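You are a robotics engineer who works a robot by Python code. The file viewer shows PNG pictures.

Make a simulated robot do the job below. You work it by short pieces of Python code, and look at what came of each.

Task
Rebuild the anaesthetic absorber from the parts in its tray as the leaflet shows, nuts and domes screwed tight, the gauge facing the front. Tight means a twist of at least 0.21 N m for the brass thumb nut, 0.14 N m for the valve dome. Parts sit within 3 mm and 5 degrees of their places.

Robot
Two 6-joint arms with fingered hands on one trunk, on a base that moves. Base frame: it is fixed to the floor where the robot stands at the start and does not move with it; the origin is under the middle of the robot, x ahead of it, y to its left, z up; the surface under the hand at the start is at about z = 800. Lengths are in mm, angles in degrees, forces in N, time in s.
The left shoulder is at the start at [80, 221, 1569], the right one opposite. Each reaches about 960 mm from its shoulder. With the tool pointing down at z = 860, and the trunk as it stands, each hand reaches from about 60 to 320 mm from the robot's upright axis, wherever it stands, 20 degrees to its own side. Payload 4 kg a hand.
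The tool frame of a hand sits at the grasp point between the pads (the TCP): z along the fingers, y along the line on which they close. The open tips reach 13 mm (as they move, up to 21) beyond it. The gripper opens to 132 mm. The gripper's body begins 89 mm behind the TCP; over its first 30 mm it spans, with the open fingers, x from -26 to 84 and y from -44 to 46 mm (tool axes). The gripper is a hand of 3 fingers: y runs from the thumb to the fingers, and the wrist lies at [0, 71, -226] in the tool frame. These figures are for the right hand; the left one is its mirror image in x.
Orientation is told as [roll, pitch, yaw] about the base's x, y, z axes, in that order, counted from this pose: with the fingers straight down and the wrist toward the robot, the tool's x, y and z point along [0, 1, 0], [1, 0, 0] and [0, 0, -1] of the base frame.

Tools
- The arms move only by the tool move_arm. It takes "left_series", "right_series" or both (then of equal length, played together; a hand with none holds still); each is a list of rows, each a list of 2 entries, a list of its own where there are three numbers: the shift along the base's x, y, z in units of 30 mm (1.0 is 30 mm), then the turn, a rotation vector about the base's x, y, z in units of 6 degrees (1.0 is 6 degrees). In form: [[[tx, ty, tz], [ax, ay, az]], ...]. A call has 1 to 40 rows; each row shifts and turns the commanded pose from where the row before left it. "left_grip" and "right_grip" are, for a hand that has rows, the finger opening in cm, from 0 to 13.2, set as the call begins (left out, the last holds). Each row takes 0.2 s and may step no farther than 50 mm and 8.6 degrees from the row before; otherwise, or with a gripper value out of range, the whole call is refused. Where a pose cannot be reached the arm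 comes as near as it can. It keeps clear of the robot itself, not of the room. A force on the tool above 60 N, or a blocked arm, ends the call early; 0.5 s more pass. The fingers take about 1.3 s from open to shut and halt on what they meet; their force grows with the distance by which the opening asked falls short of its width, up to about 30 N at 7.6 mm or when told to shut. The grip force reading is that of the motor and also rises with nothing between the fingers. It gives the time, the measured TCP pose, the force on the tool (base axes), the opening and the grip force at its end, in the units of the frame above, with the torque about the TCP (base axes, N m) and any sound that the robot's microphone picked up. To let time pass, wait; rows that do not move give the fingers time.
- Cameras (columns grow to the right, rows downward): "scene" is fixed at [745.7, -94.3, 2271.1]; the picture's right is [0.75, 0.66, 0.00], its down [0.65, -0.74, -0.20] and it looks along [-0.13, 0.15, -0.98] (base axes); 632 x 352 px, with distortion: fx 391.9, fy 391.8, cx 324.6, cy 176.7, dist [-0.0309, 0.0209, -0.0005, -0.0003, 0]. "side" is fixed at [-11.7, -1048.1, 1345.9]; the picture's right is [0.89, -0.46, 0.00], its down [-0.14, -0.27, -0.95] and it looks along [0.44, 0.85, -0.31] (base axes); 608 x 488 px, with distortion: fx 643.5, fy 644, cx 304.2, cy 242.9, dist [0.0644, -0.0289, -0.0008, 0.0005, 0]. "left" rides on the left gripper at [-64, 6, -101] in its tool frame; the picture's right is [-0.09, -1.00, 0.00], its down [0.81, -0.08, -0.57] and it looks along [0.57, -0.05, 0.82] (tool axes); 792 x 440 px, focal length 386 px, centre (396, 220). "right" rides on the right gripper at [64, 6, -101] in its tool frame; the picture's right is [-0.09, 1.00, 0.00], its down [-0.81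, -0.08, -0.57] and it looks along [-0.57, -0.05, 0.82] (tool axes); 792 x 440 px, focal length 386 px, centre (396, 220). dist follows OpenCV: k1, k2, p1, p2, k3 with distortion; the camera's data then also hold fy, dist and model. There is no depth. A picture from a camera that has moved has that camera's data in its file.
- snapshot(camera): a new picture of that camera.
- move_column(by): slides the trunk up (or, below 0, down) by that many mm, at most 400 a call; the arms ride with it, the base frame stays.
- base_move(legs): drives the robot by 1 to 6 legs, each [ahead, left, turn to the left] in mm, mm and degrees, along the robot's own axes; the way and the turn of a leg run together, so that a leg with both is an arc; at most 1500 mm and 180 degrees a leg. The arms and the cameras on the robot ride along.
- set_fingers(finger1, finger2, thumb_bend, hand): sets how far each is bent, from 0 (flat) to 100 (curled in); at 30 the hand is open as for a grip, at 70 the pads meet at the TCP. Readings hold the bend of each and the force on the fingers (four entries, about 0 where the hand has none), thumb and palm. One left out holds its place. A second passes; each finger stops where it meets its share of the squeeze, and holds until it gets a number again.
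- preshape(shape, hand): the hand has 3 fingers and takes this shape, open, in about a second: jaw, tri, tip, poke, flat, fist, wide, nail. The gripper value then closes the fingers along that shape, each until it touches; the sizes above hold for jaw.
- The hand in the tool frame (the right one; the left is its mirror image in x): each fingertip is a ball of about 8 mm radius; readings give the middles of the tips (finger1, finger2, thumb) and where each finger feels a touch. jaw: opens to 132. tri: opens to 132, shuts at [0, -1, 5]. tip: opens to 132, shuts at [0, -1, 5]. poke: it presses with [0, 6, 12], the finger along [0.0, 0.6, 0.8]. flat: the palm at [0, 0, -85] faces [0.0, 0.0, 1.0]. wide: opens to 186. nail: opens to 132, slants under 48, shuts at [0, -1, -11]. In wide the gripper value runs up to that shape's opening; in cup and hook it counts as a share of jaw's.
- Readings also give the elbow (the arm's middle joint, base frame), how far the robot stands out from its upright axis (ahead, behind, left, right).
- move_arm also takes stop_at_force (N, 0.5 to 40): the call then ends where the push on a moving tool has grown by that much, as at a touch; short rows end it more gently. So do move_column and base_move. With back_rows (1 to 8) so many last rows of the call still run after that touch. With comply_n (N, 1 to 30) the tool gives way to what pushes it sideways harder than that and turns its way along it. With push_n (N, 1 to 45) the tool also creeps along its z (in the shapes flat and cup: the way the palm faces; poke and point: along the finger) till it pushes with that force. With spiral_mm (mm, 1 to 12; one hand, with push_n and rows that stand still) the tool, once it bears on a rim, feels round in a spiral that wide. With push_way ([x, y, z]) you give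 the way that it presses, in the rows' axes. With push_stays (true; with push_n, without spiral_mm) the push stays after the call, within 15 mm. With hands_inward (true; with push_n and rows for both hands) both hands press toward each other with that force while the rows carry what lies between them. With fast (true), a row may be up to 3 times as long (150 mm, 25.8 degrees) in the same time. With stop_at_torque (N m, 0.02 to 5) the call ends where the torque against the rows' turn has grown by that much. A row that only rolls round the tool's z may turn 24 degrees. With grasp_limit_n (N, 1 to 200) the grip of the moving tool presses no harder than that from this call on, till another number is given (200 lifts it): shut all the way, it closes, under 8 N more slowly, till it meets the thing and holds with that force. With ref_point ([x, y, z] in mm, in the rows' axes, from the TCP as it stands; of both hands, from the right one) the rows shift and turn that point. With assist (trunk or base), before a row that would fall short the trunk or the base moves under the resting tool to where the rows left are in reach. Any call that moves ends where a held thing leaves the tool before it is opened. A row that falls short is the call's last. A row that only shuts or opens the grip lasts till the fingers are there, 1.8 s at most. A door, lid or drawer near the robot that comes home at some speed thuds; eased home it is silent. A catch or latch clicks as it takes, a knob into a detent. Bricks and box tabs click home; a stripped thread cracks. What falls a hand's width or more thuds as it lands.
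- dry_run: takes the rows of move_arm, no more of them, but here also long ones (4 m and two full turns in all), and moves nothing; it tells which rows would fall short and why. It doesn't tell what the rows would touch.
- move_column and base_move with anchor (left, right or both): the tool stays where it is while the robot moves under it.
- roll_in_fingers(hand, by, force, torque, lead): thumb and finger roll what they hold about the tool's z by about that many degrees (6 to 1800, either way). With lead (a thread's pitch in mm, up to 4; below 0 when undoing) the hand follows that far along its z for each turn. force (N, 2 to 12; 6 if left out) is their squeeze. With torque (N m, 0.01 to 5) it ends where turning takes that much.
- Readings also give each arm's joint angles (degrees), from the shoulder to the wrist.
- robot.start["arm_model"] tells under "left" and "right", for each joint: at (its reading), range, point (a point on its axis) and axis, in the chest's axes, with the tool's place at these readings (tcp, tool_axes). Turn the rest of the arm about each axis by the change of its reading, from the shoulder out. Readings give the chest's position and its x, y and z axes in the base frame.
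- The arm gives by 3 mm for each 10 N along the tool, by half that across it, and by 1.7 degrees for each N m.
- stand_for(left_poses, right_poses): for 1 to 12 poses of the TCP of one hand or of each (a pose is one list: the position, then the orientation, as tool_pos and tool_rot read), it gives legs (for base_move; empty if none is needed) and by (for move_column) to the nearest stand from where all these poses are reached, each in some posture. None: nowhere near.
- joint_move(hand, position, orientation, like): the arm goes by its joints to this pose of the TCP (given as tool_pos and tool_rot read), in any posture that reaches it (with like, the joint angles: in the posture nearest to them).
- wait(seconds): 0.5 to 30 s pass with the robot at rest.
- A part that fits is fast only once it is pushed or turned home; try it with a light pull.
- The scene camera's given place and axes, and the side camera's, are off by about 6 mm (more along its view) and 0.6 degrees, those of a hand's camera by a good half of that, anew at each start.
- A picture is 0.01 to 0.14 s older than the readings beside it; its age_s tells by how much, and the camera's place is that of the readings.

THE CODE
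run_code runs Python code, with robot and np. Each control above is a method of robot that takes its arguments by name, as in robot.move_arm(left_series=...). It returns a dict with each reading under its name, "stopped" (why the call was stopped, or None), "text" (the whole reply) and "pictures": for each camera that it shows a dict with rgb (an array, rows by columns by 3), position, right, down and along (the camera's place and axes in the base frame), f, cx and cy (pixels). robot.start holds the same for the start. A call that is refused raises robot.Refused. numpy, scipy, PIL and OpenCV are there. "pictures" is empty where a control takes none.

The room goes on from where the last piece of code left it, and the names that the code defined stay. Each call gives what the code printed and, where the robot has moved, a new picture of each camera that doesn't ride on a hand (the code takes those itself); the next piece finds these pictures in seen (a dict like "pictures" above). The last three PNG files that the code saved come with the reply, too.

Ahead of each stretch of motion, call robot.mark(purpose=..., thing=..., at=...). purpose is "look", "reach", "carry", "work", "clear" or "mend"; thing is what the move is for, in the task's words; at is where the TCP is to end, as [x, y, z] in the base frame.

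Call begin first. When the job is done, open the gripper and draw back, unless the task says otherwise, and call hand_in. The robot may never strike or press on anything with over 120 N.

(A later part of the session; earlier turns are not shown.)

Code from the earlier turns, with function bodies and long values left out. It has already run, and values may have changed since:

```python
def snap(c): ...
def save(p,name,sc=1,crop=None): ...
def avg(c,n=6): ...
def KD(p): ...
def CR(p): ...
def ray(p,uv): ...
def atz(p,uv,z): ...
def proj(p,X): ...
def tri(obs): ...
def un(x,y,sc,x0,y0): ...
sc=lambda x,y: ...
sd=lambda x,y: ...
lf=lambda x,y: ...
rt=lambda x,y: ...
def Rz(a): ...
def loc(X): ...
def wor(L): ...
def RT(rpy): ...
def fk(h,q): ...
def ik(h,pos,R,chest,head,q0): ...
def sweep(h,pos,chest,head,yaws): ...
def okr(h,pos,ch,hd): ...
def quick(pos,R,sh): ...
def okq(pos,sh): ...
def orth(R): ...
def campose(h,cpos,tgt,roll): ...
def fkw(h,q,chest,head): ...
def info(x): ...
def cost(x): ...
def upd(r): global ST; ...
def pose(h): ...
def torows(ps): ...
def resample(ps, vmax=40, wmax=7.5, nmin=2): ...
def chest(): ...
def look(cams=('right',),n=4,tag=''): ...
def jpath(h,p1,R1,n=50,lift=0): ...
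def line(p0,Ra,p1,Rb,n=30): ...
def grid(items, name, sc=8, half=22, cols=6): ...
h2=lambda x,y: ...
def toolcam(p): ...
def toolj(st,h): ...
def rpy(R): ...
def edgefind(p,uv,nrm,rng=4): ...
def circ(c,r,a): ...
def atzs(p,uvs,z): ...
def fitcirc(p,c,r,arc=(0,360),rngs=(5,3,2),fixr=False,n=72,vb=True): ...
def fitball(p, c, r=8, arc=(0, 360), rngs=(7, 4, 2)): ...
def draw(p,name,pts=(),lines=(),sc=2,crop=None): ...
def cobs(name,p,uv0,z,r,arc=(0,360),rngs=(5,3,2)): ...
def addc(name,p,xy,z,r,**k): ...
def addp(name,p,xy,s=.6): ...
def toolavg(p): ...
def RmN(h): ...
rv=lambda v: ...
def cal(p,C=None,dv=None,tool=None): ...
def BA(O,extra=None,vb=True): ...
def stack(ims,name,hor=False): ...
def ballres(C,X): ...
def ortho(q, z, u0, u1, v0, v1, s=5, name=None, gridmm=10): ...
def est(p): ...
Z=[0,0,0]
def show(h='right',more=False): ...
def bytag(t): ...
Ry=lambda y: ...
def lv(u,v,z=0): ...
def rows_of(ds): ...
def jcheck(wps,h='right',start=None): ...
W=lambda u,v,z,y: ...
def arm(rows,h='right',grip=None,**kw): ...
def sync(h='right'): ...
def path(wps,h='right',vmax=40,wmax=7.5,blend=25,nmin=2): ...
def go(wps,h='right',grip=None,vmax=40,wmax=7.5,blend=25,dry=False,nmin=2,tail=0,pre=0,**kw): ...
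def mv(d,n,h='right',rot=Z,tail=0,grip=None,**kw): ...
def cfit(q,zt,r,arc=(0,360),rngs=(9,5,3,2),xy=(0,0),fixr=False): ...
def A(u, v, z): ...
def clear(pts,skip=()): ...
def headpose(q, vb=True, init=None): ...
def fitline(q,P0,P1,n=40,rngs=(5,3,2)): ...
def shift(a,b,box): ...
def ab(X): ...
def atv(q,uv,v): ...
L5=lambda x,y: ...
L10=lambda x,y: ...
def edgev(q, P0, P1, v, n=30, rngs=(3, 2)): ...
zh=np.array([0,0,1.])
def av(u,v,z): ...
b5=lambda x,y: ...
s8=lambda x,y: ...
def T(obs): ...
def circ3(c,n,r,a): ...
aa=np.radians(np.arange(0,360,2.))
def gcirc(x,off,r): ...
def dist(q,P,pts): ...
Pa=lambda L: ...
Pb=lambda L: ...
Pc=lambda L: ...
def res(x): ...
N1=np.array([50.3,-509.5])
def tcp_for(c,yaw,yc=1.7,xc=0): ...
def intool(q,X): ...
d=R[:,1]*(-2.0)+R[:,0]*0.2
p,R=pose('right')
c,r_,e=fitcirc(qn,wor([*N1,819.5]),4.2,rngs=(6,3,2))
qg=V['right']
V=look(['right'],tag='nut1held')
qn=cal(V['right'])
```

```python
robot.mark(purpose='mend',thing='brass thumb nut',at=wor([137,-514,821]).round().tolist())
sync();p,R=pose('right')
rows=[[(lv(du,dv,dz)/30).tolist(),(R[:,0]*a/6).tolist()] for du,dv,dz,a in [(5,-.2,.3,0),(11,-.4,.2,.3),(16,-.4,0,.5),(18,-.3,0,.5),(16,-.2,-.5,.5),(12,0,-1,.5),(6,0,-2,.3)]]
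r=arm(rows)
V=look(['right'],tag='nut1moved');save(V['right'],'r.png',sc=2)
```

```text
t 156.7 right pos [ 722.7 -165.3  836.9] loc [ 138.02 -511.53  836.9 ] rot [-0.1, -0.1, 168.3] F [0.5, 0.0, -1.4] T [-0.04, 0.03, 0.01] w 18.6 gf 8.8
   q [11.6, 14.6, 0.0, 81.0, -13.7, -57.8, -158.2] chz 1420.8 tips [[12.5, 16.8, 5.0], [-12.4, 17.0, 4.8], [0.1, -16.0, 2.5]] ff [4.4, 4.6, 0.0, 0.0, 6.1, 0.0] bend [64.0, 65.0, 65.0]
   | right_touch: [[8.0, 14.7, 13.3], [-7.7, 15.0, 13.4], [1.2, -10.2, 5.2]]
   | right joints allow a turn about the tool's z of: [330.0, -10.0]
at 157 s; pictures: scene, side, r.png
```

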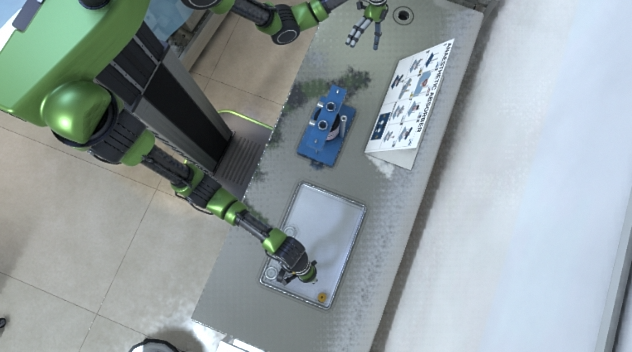

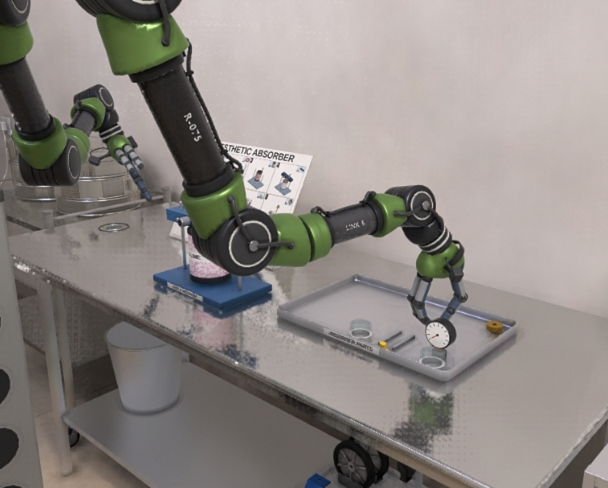

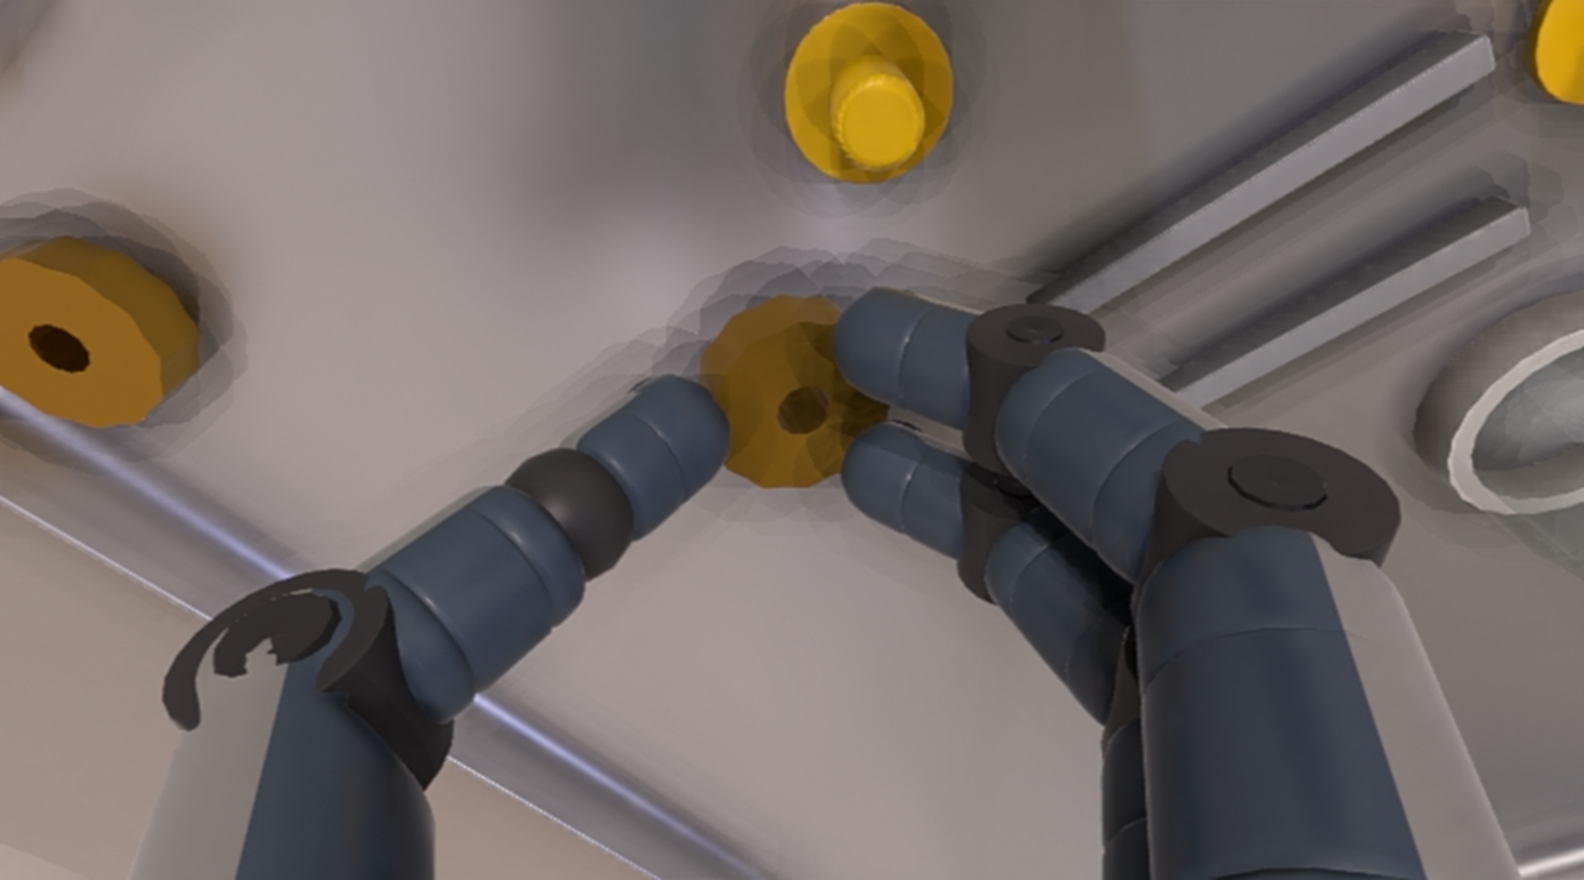

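```python
r=mv([0,0,-7],2,stop_at_force=2)
p,R=pose('right');sync()
r=arm([[Z,Z]]*2+rows_of([[0,0,(823-p[2])/2]]*2),grip=3.8,grasp_limit_n=10)
V=look(['right'],tag='nut1down2');qn=cal(V['right'])
c0=atz(qn,h2(790,410),819.5)
c,r_,e=fitcirc(qn,c0,4.2,rngs=(8,5,3,2));print(intool(qn,c))
save(V['right'],'r.png',sc=2)
```

```text
t 157.6 right pos [ 720.7 -165.5  830.6] loc [ 136.06 -511.08  830.6 ] rot [0.0, -0.1, 168.3] F [0.0, -0.3, -1.1] T [0.01, -0.01, 0.02] w 19.1 gf 8.8
   q [11.5, 14.7, 0.0, 79.7, -14.0, -56.6, -157.8] chz 1420.8 tips [[12.5, 16.8, 5.0], [-11.6, 15.9, 4.8], [-0.2, -17.0, 3.5]] ff [4.5, 4.6, 0.1, 0.0, 6.5, 0.0] bend [65.0, 65.0, 64.0]
   | right_touch: [[6.7, 14.8, 13.0], [-6.0, 16.0, 13.5], [0.7, -9.8, 4.3]]
   | right joints allow a turn about the tool's z of: [330.0, -10.0]
t 159.7 right pos [ 721.7 -165.5  821.7] loc [ 137.01 -511.4   821.7 ] rot [0.0, 0.0, 168.3] F [-0.5, 0.4, 0.0] T [0.03, -0.02, 0.0] w 38.7 gf 0.1
   q [11.5, 14.7, 0.0, 78.3, -14.2, -55.2, -157.4] chz 1420.8 tips [[12.0, 27.4, 4.9], [-12.0, 25.9, 4.6], [-0.4, -27.7, 3.4]] ff [0.1, 0.1, 0.1, 0.0, 0.0, 0.0] bend [59.0, 59.0, 58.0]
   | right joints allow a turn about the tool's z of: [330.0, -10.0]
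  circ c [ 721.99 -164.96  819.5 ] loc [ 137.46 -510.99  819.5 ] r 4.32 n 72 mad 0.08
[-0.39 -0.53  2.87]
at 160 s; pictures: scene, side, r.png
```

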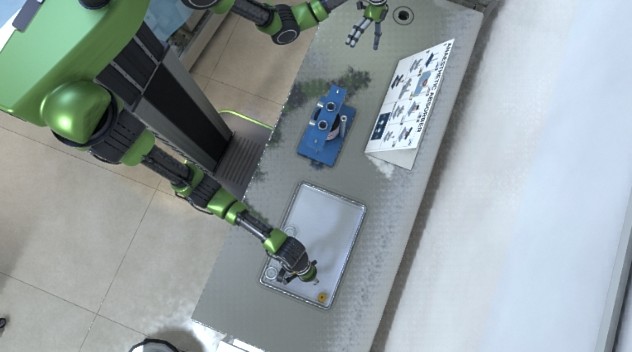

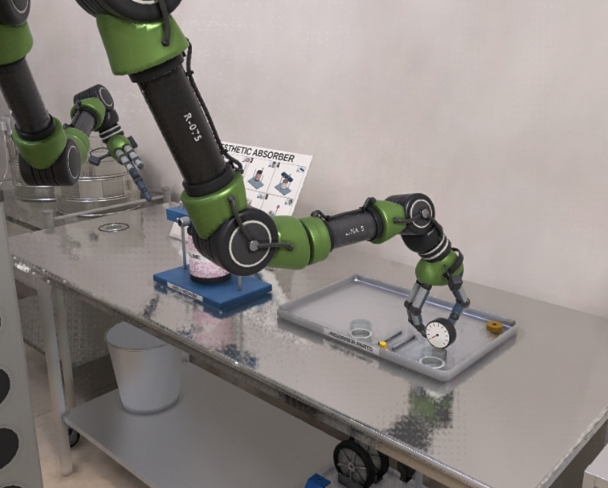

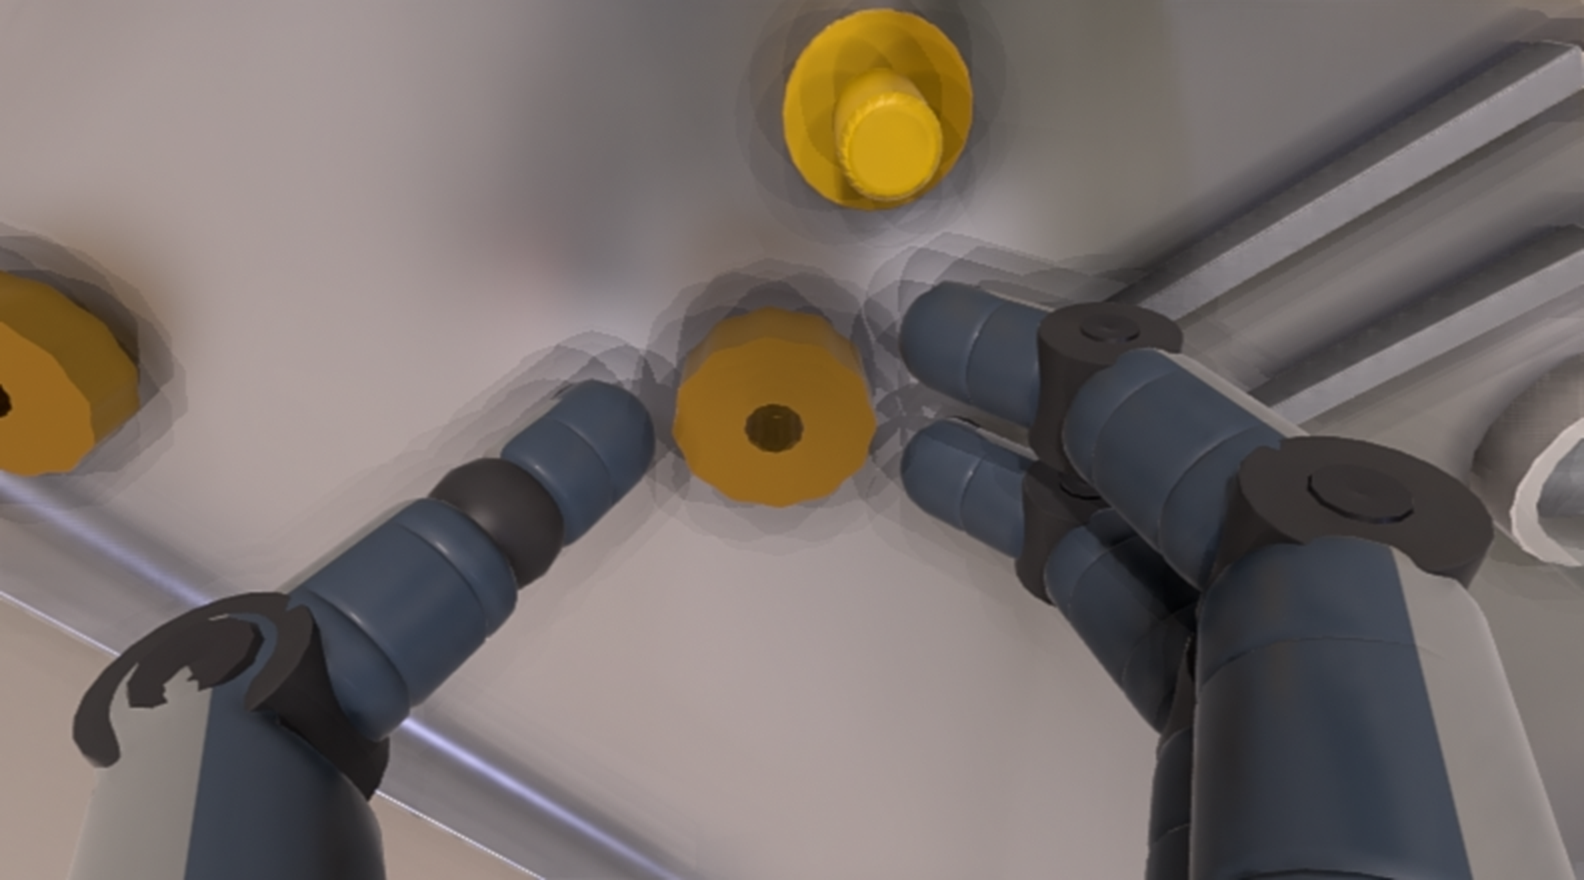

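```python
p,R=pose('right')
d=R[:,1]*(-1.6)+R[:,0]*(-0.2);d[2]=-2.4
r=mv(d,1,tail=4,grip=0,grasp_limit_n=10)
V=look(['right'],tag='nut1grip2');qg=V['right'];qn=cal(qg)
c,r_,e=fitcirc(qn,wor([137.5,-511,819.5]),4.2,rngs=(8,5,3,2));NT=intool(qn,c);NUP=qn['T'][1].T@zh;print(NT,NUP)
robot.mark(purpose='carry',thing='brass thumb nut',at=A(0,-100,1005).round().tolist())
r=arm(rows_of([[0,0,4],[0,0,8],[0,0,12]]))
V=look(['right'],tag='nut1held2')
print(shift(qg,V['right'],(375,200,417,233)))
save(V['right'],'r.png',sc=2)
```

```text
t 161.2 right pos [ 724.3 -166.8  818.3] loc [ 139.06 -513.46  818.3 ] rot [0.0, -0.1, 168.3] F [-0.5, -0.3, -0.4] T [0.02, -0.01, 0.02] w 24.2 gf 7.0
   q [11.6, 15.1, 0.0, 77.4, -14.2, -54.7, -157.4] chz 1420.8 tips [[12.4, 17.1, 5.0], [-11.6, 18.3, 5.8], [0.0, -20.3, 2.8]] ff [2.8, 2.7, 0.0, 0.1, 5.1, 0.1] bend [65.0, 64.0, 62.0]
   | right_mean force: [-0.21, 0.1, 0.26]
   | right_touch: [[7.0, 12.5, 5.9], [-7.6, 12.7, 4.4], [2.0, -13.7, 2.7]]
   | right joints allow a turn about the tool's z of: [150.0, -10.0]
  circ c [ 723.8  -164.92  819.5 ] loc [ 139.18 -511.52  819.5 ] r 4.33 n 72 mad 0.08
[-1.32  0.35 -0.44] [ 0.  0. -1.]
t 162.3 right pos [ 721.4 -167.7  843.6] loc [ 136.03 -513.39  843.6 ] rot [-0.1, 0.0, 168.3] F [0.9, -0.8, -0.5] T [-0.01, -0.03, 0.03] w 23.5 gf 7.0
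   q [11.7, 14.6, 0.0, 82.0, -13.5, -58.6, -158.6] chz 1420.8 tips [[12.4, 17.1, 5.0], [-11.6, 18.3, 5.8], [0.0, -20.3, 2.8]] ff [2.9, 2.7, 0.1, 0.1, 5.1, 0.0] bend [65.0, 64.0, 62.0]
   | right_touch: [[7.3, 13.1, 4.7], [-7.5, 13.6, 4.1], [1.2, -13.3, 4.4]]
   | right joints allow a turn about the tool's z of: [130.0, -10.0]
[-0.25 -0.1 ]
at 162 s; pictures: scene, side, r.png
```

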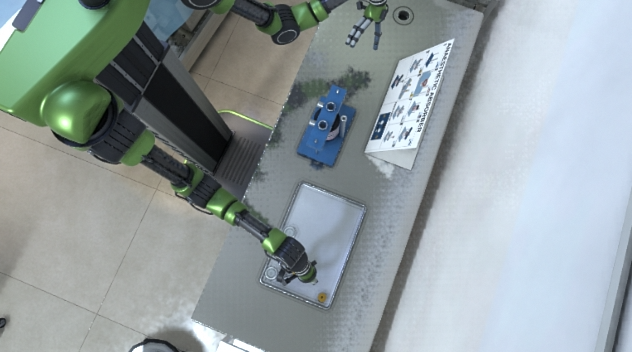

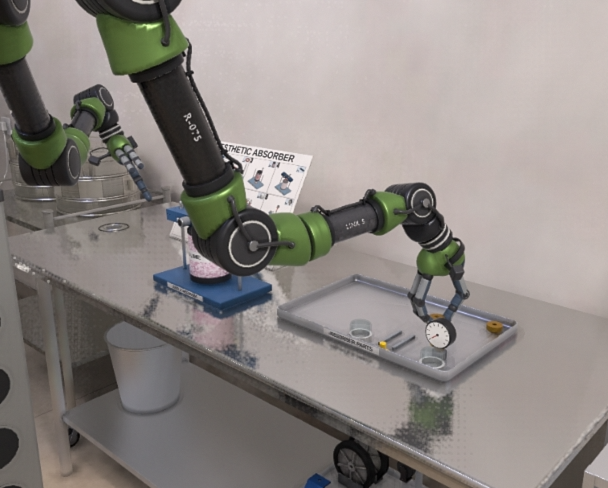

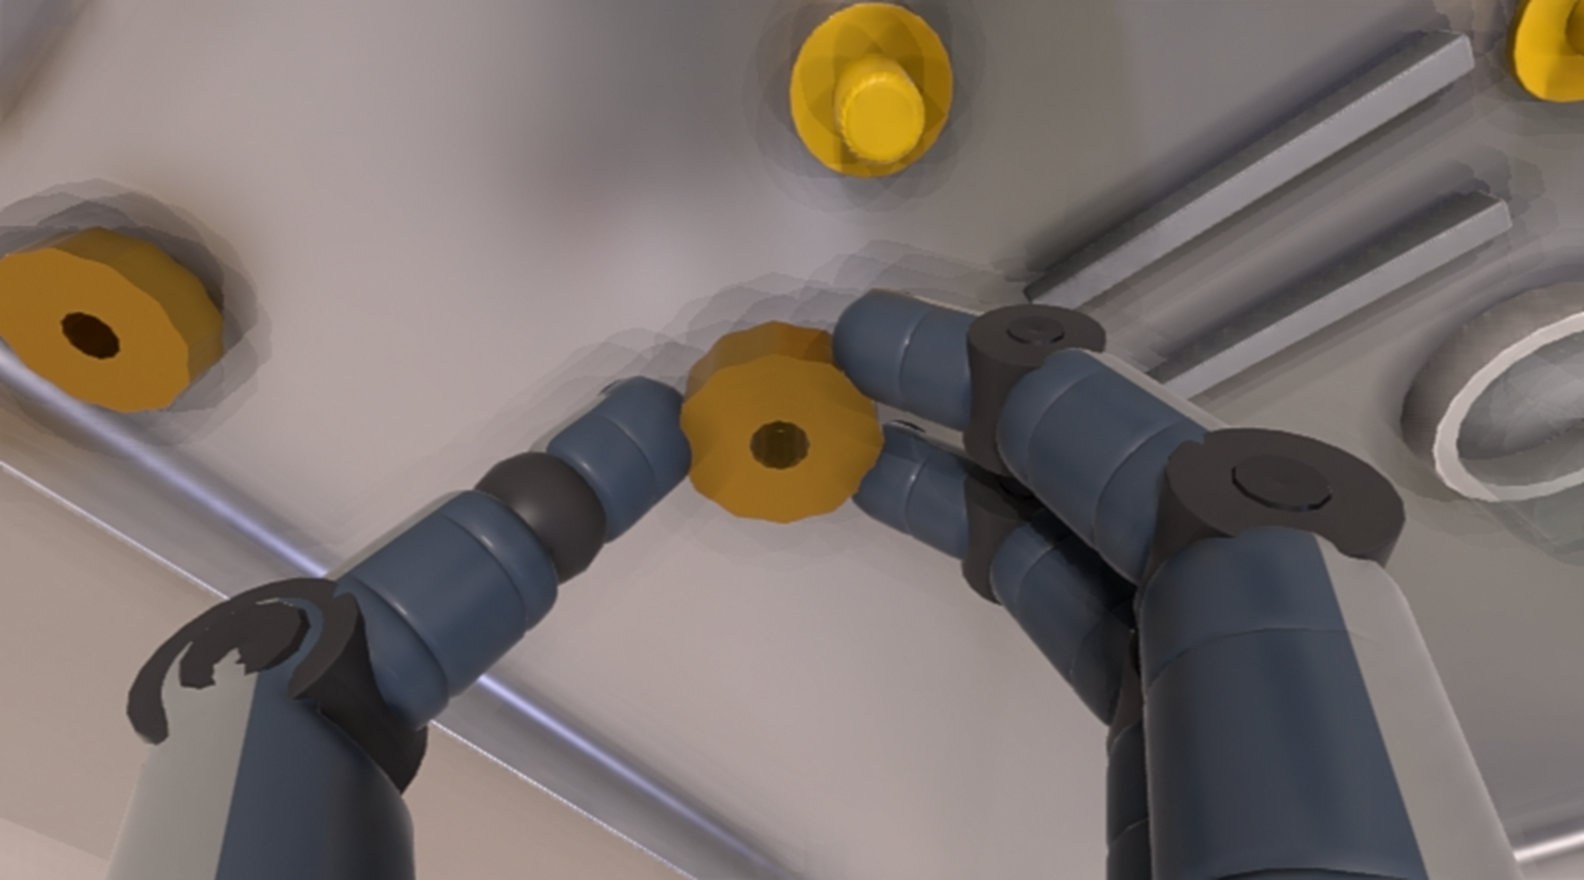

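```python
def over(X,yaw,off):
    R=Ry(yaw);return (np.array(X)-R@np.array(off),R)
NB=np.array([-0.9,0.6,15.0])   # nut bottom centre in tool
tgt=over(A(0,-100,987.5+6),188,NB)
wps=[W(128,-495,895,169),W(25,-200,1012,184),tgt]
jcheck(wps)
r=go(wps,vmax=40)
V=look(['right','left'],tag='nut1over')
save(V['right'],'r.png',sc=2)
draw(V['left'],'l.png',sc=8,crop=(150,60,290,170))
```

```text
[ 128. -495.  895.] [  0.   0. 169.] q [  10.   14.    0.   91.  -13.  -68. -160.] err 0.0 maxj6 68 elbow [-268. -401. 1067.] wrist [  66. -460. 1121.]
[  25. -200. 1012.] [   0.    0. -176.] q [ -30.   11.    0.  117.  -27.  -96. -146.] err 0.0 maxj6 96 elbow [-300. -327. 1060.] wrist [ -43. -182. 1238.]
[   2.  -99. 1008.] [   0.    0. -172.] q [ -42.   15.    0.  109.  -31.  -97. -139.] err 0.0 maxj6 97 elbow [-292. -289. 1070.] wrist [ -68.  -86. 1234.]
t 165.7 right pos [ 463.7  183.4 1009.1] loc [   3.05  -98.67 1009.1 ] rot [0.3, -0.1, -171.9] F [0.3, 0.2, -1.2] T [-0.01, 0.0, 0.02] w 22.3 gf 7.0
   q [-42.6, 15.1, 0.0, 110.1, -31.2, -97.1, -139.2] chz 1421.8 tips [[12.4, 17.1, 5.0], [-11.9, 17.5, 5.3], [0.2, -19.8, 4.3]] ff [3.0, 3.1, 0.1, 0.0, 5.3, 0.0] bend [65.0, 64.0, 62.0]
   | right_touch: [[7.1, 13.1, 5.5], [-7.7, 13.1, 4.7], [1.4, -14.4, 3.8]]
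   | right joints allow a turn about the tool's z of: [30.0, -30.0]
at 166 s; pictures: scene, side, r.png, l.png
```

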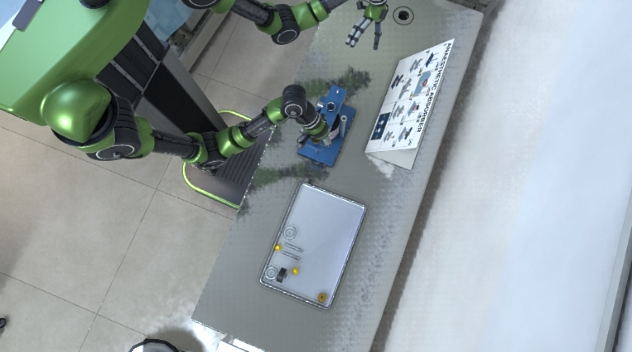

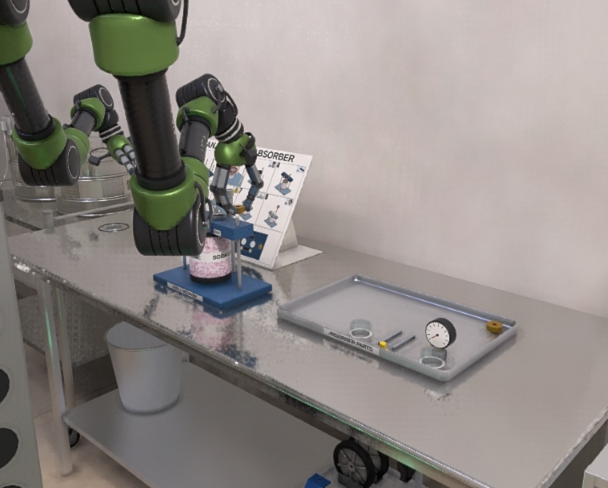

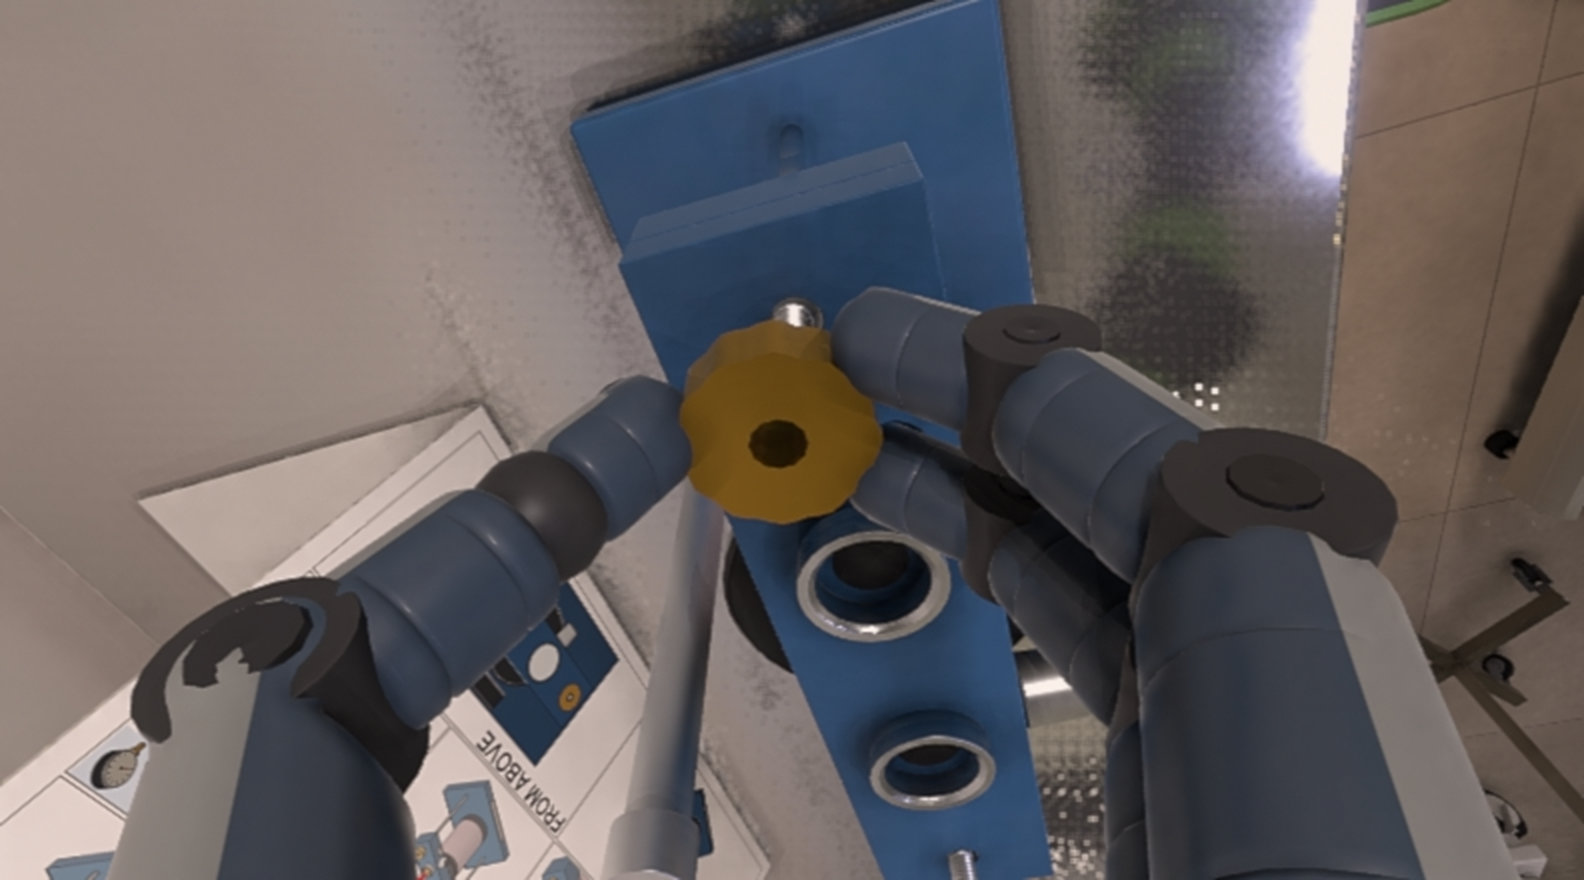

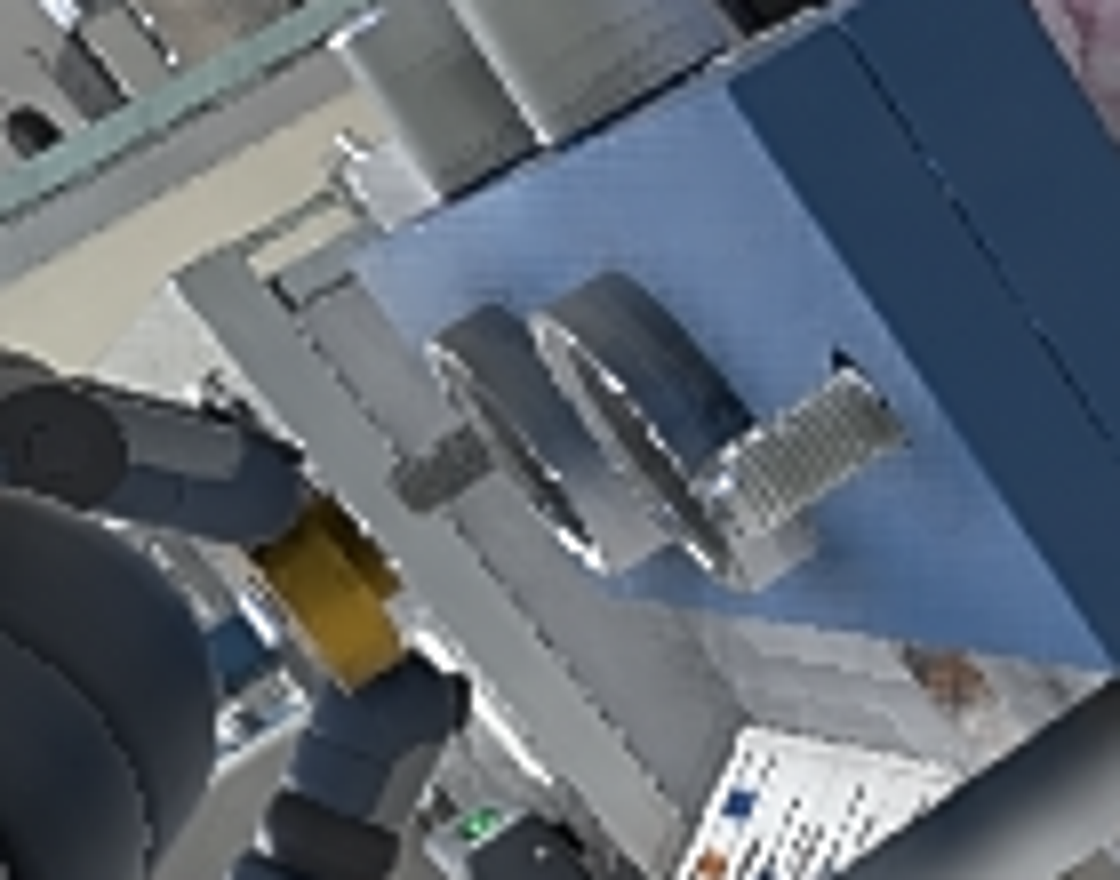

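```python
ql=cal(V['left']);qn=cal(V['right'])
L8=lambda x,y:un(x,y,8,150,60)
for n,xy in [('nut top f',(250,556)),('nut top b',(352,692)),('wheel bot b',(408,652)),('boss bot f',(330,495)),('boss bot b',(402,585)),('rod tip f',(392,470)),('rod tip b',(422,514)),('rod f',(465,425)),('rod b',(497,467))]:
    print(n,atv(ql,L8(*xy),-100).round(1))
draw(V['right'],'r.png',sc=10,crop=(330,130,460,270),pts=[proj(qn,np.array([A(5*np.cos(a),-100+5*np.sin(a),970.5) for a in aa[::8]]))])
t,R=qn['T']
c,r_,e=fitcirc(qn,t+R@NT,4.2,rngs=(4,3,2));print('nut',ab(c),intool(qn,c))
for P0,P1 in [(A(-26,-120,970.5),A(26,-120,970.5)),(A(-28,-118,970.5),A(-28,-104,970.5)),(A(28,-118,970.5),A(28,-95,970.5))]:
    a,b,e=fitline(qn,P0,P1);print(ab(a).round(1),ab(b).round(1))
```

```text
nut top f [  -5.3 -100.  1006.6]
nut top b [  16.1 -100.  1007.7]
wheel bot b [  15.7 -100.   998.3]
boss bot f [  -6.5 -100.   993.1]
boss bot b [   8.  -100.   993.2]
rod tip f [  -5.  -100.   984.4]
rod tip b [   1.7 -100.   984.9]
rod f [  -4.9 -100.   972.7]
rod b [   1.8 -100.   972.7]
  circ c [ 463.47  184.18 1009.54] loc [   3.08  -97.86 1009.54] r 4.29 n 72 mad 0.07
nut [   1.99 -100.17 1009.54] [-1.04  0.09 -0.44]
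[ -26.  -119.9  970.5] [  26.  -120.2  970.5]
[ -28.7 -118.   970.5] [ -28.4 -104.   970.5]
[  26.9 -118.   970.5] [ 26.8 -95.  970.5]
at 166 s; pictures: r.png
```

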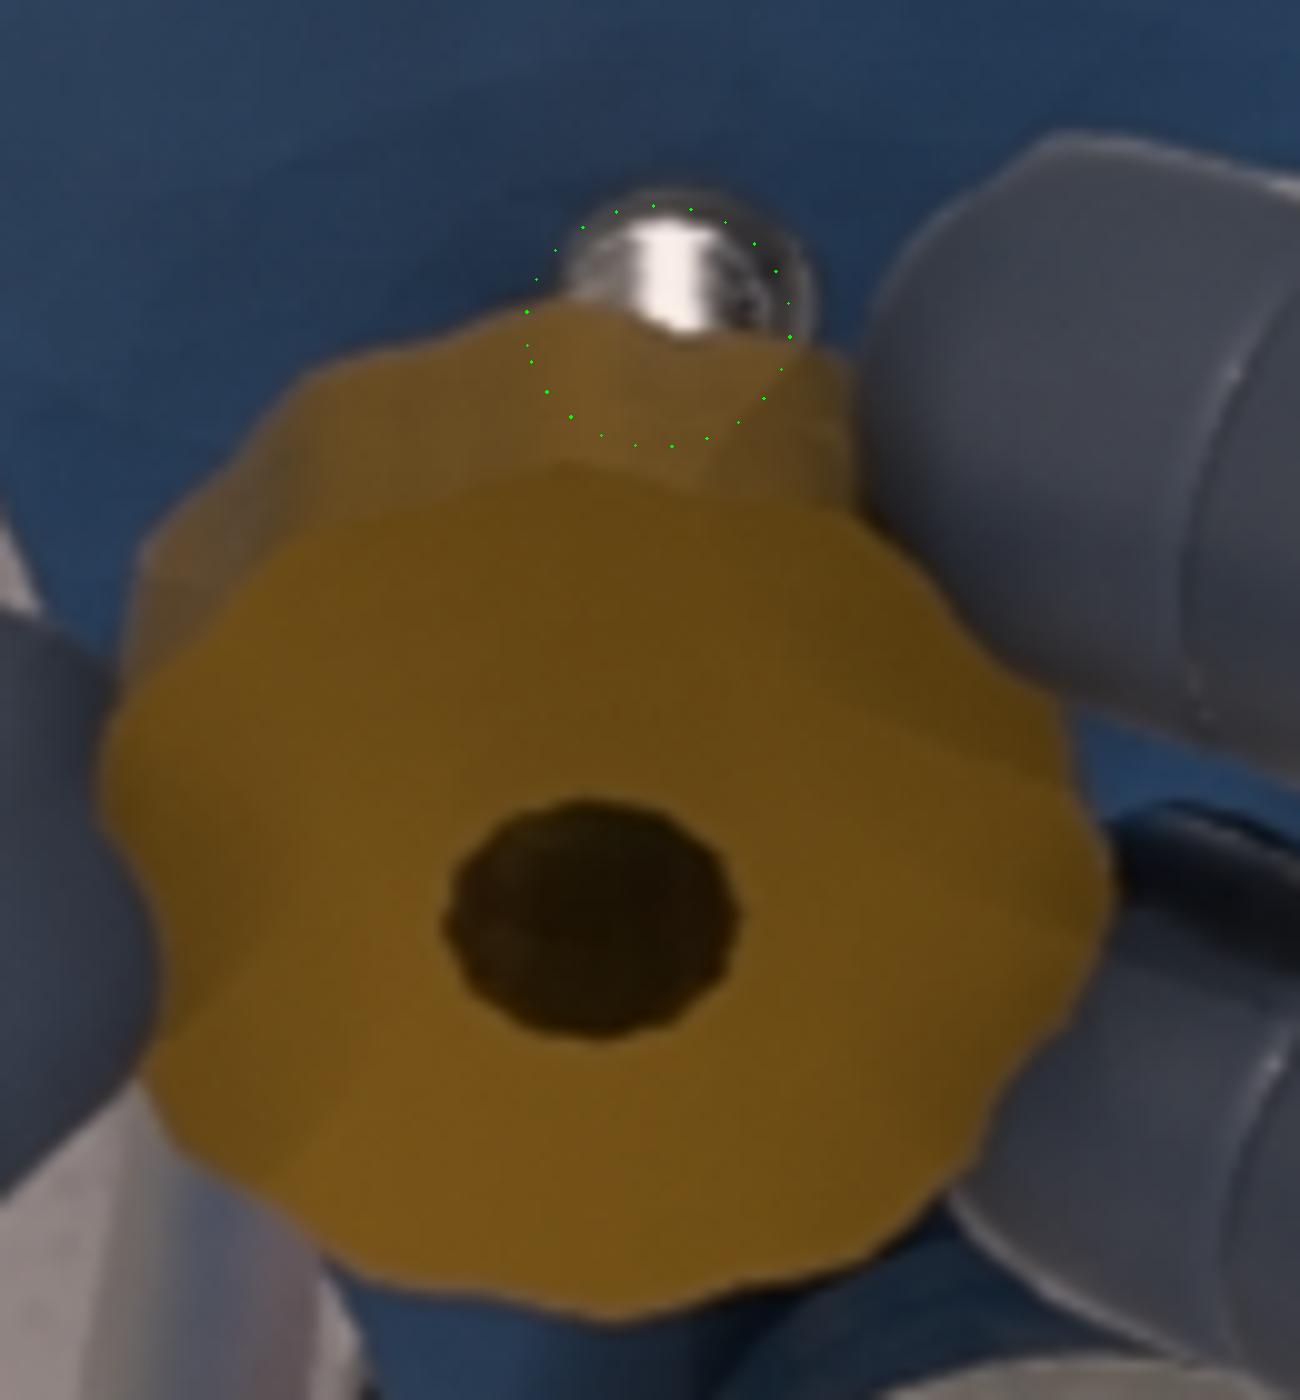

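```python
sync()
r=mv(av(-2.6,-0.2,-4.0),2)
def nutcheck(vr,tag):
    global V,ql,qn
    V=look(['right','left'],tag=tag);ql=cal(V['left']);qn=cal(V['right']);t,R=qn['T']
    c,r_,e=fitcirc(qn,t+R@NT,4.2,rngs=(4,3,2),vb=False);print('nut top',ab(c).round(2),intool(qn,c).round(2))
    s=np.sign(vr);E=[]
    for P0,P1 in [(A(-26,-120,970.5),A(26,-120,970.5)),(A(-28.5,-118,970.5),A(-28.5,-106,970.5)),(A(27,-118,970.5),A(27,-100,970.5))]:
        a,b,e=fitline(qn,P0,P1);E.append((ab(a)+ab(b))/2)
    print('head end v %.2f  mid u %.2f'%(E[0][1],(E[1][0]+E[2][0])/2))
nutcheck(-100,'nut1over2')
draw(V['left'],'l.png',sc=8,crop=(150,60,290,170))
```

```text
t 166.6 right pos [ 461.4  183.4 1004.1] loc [   0.87  -97.94 1004.1 ] rot [0.2, -0.1, -171.9] F [-0.6, 0.3, 0.2] T [-0.01, 0.01, 0.03] w 22.3 gf 7.1
   q [-42.8, 14.6, 0.0, 110.1, -31.2, -96.8, -138.7] chz 1421.8 tips [[12.4, 17.1, 5.0], [-11.9, 17.5, 5.3], [0.2, -19.8, 4.3]] ff [3.0, 3.0, 0.0, 0.0, 5.3, 0.0] bend [65.0, 64.0, 62.0]
   | right_touch: [[7.1, 12.6, 5.1], [-8.1, 13.3, 4.9], [1.2, -13.8, 4.1]]
   | right joints allow a turn about the tool's z of: [30.0, -30.0]
nut top [  -1.    -99.45 1005.13] [-1.04  0.08 -0.44]
head end v -120.70  mid u -1.87
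at 167 s; pictures: scene, side, l.png
```

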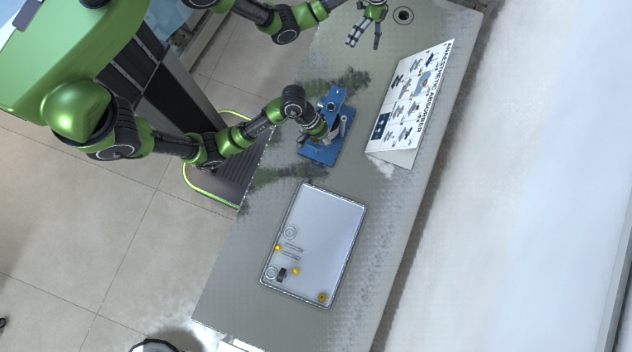

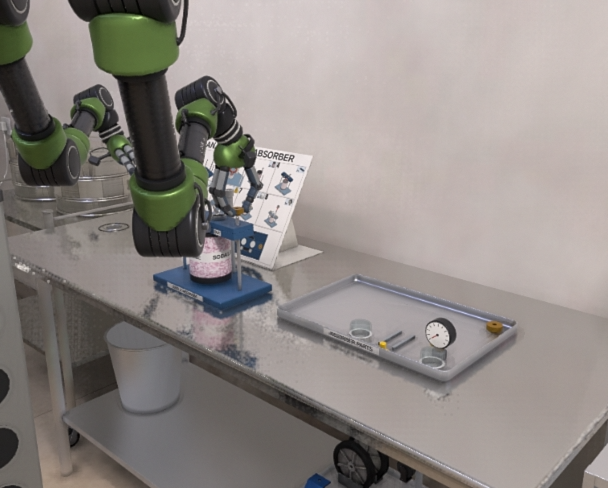

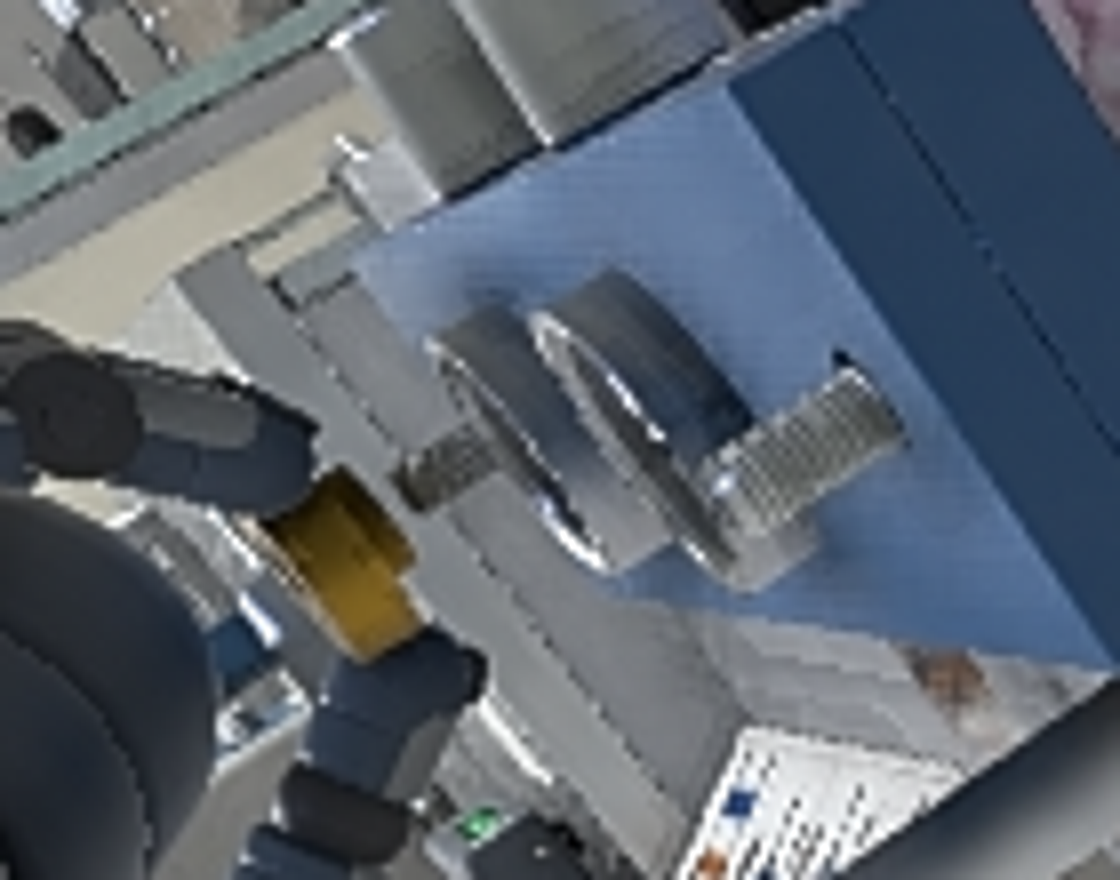

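```python
for n,xy in [('boss bot f',(343,463)),('boss bot b',(416,556))]: print(n,atv(ql,L8(*xy),-100).round(1))
a=bytag('nut1over');b=V
s=shift(a['left'],b['left'],(183,126,203,146));print(s,atv(ql,np.array([193,136])+s,-100)-atv(ql,np.array([193,136]),-100))
print(cal(a['right'])['T'][0]-qn['T'][0])
draw(V['right'],'r.png',sc=8,crop=(290,50,500,200),pts=[proj(qn,np.array([A(-1.42+4*np.cos(a),-101.05+4*np.sin(a),970.5) for a in aa[::8]]))])
```

```text
boss bot f [  -9.  -100.   989.1]
boss bot b [   5.8 -100.   989.2]
[ 2.06 -3.12] [-1.55  0.   -3.88]
[3.07 0.29 4.41]
at 167 s; pictures: r.png
```

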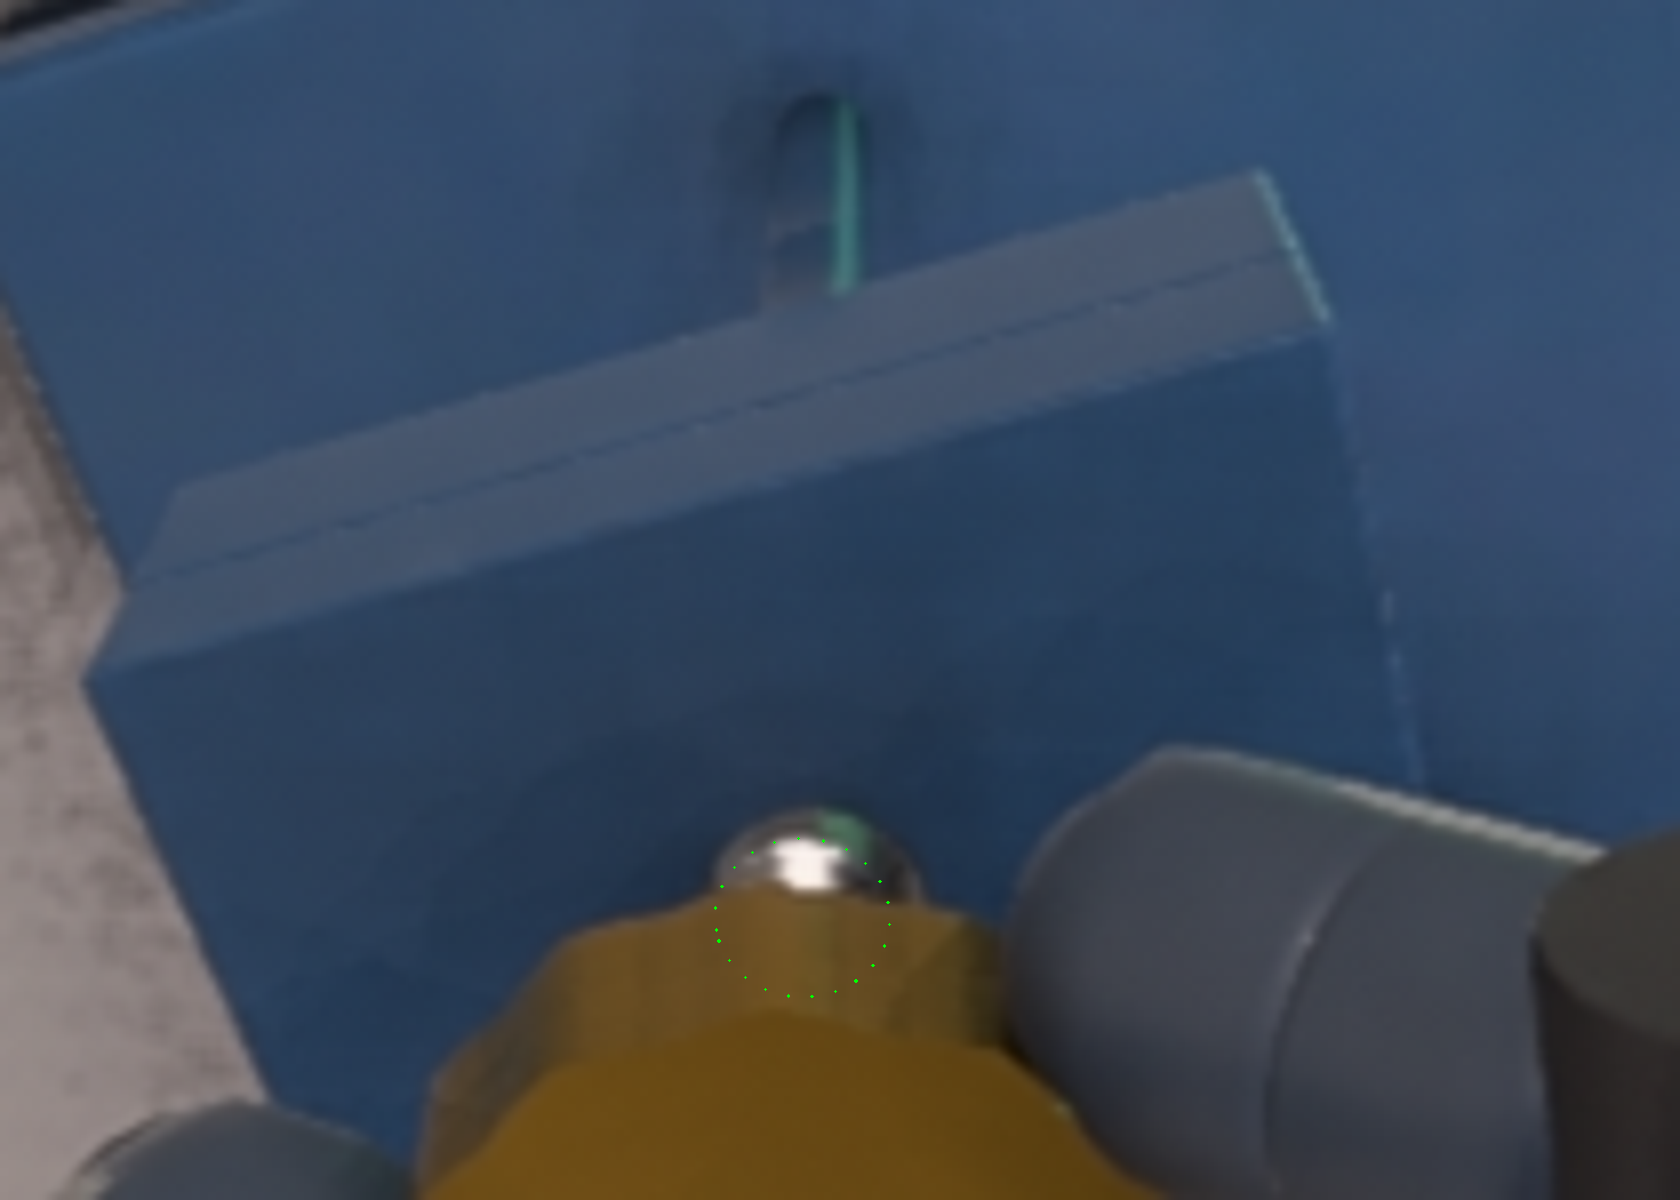

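```python
r=arm(rows_of([av(-0.4,-0.8,-1.0)]+[[0,0,-1.6]]*9),stop_at_force=2.5)
nutcheck(-100,'nut1on')
print(shift(bytag('nut1over2')['right'],V['right'],(375,200,417,240)))
draw(V['left'],'l.png',sc=8,crop=(150,60,290,170));save(V['right'],'r.png',sc=2)
```

```text
t 169.3 right pos [461.7 180.6 989.2] loc [   0.27 -100.69  989.2 ] rot [0.2, -0.2, -171.9] F [0.0, 1.9, -3.5] T [0.02, 0.05, 0.0] w 23.6 gf 9.6
   q [-42.7, 13.3, 0.0, 109.2, -31.0, -94.8, -137.7] chz 1421.8 tips [[11.3, 15.3, 4.1], [-11.8, 17.8, 3.6], [0.2, -21.5, 2.9]] ff [4.0, 5.2, 0.0, 0.1, 7.6, 0.0] bend [66.0, 65.0, 62.0]
   | right_touch: [[7.9, 11.9, 4.2], [-8.0, 11.3, 3.4], [1.1, -13.5, 2.8]]
   | right joints allow a turn about the tool's z of: [40.0, -30.0]
   | stopped in row 10 (right hand): the force on the tool changed by as much as was asked; the commanded pose now lies on the row's line, as far along as the tool got
nut top [  -0.71 -100.95  989.74] [-1.67 -0.49 -0.44]
head end v -121.00  mid u -1.53
[-2.23  2.32]
at 169 s; pictures: scene, side, l.png, r.png
```

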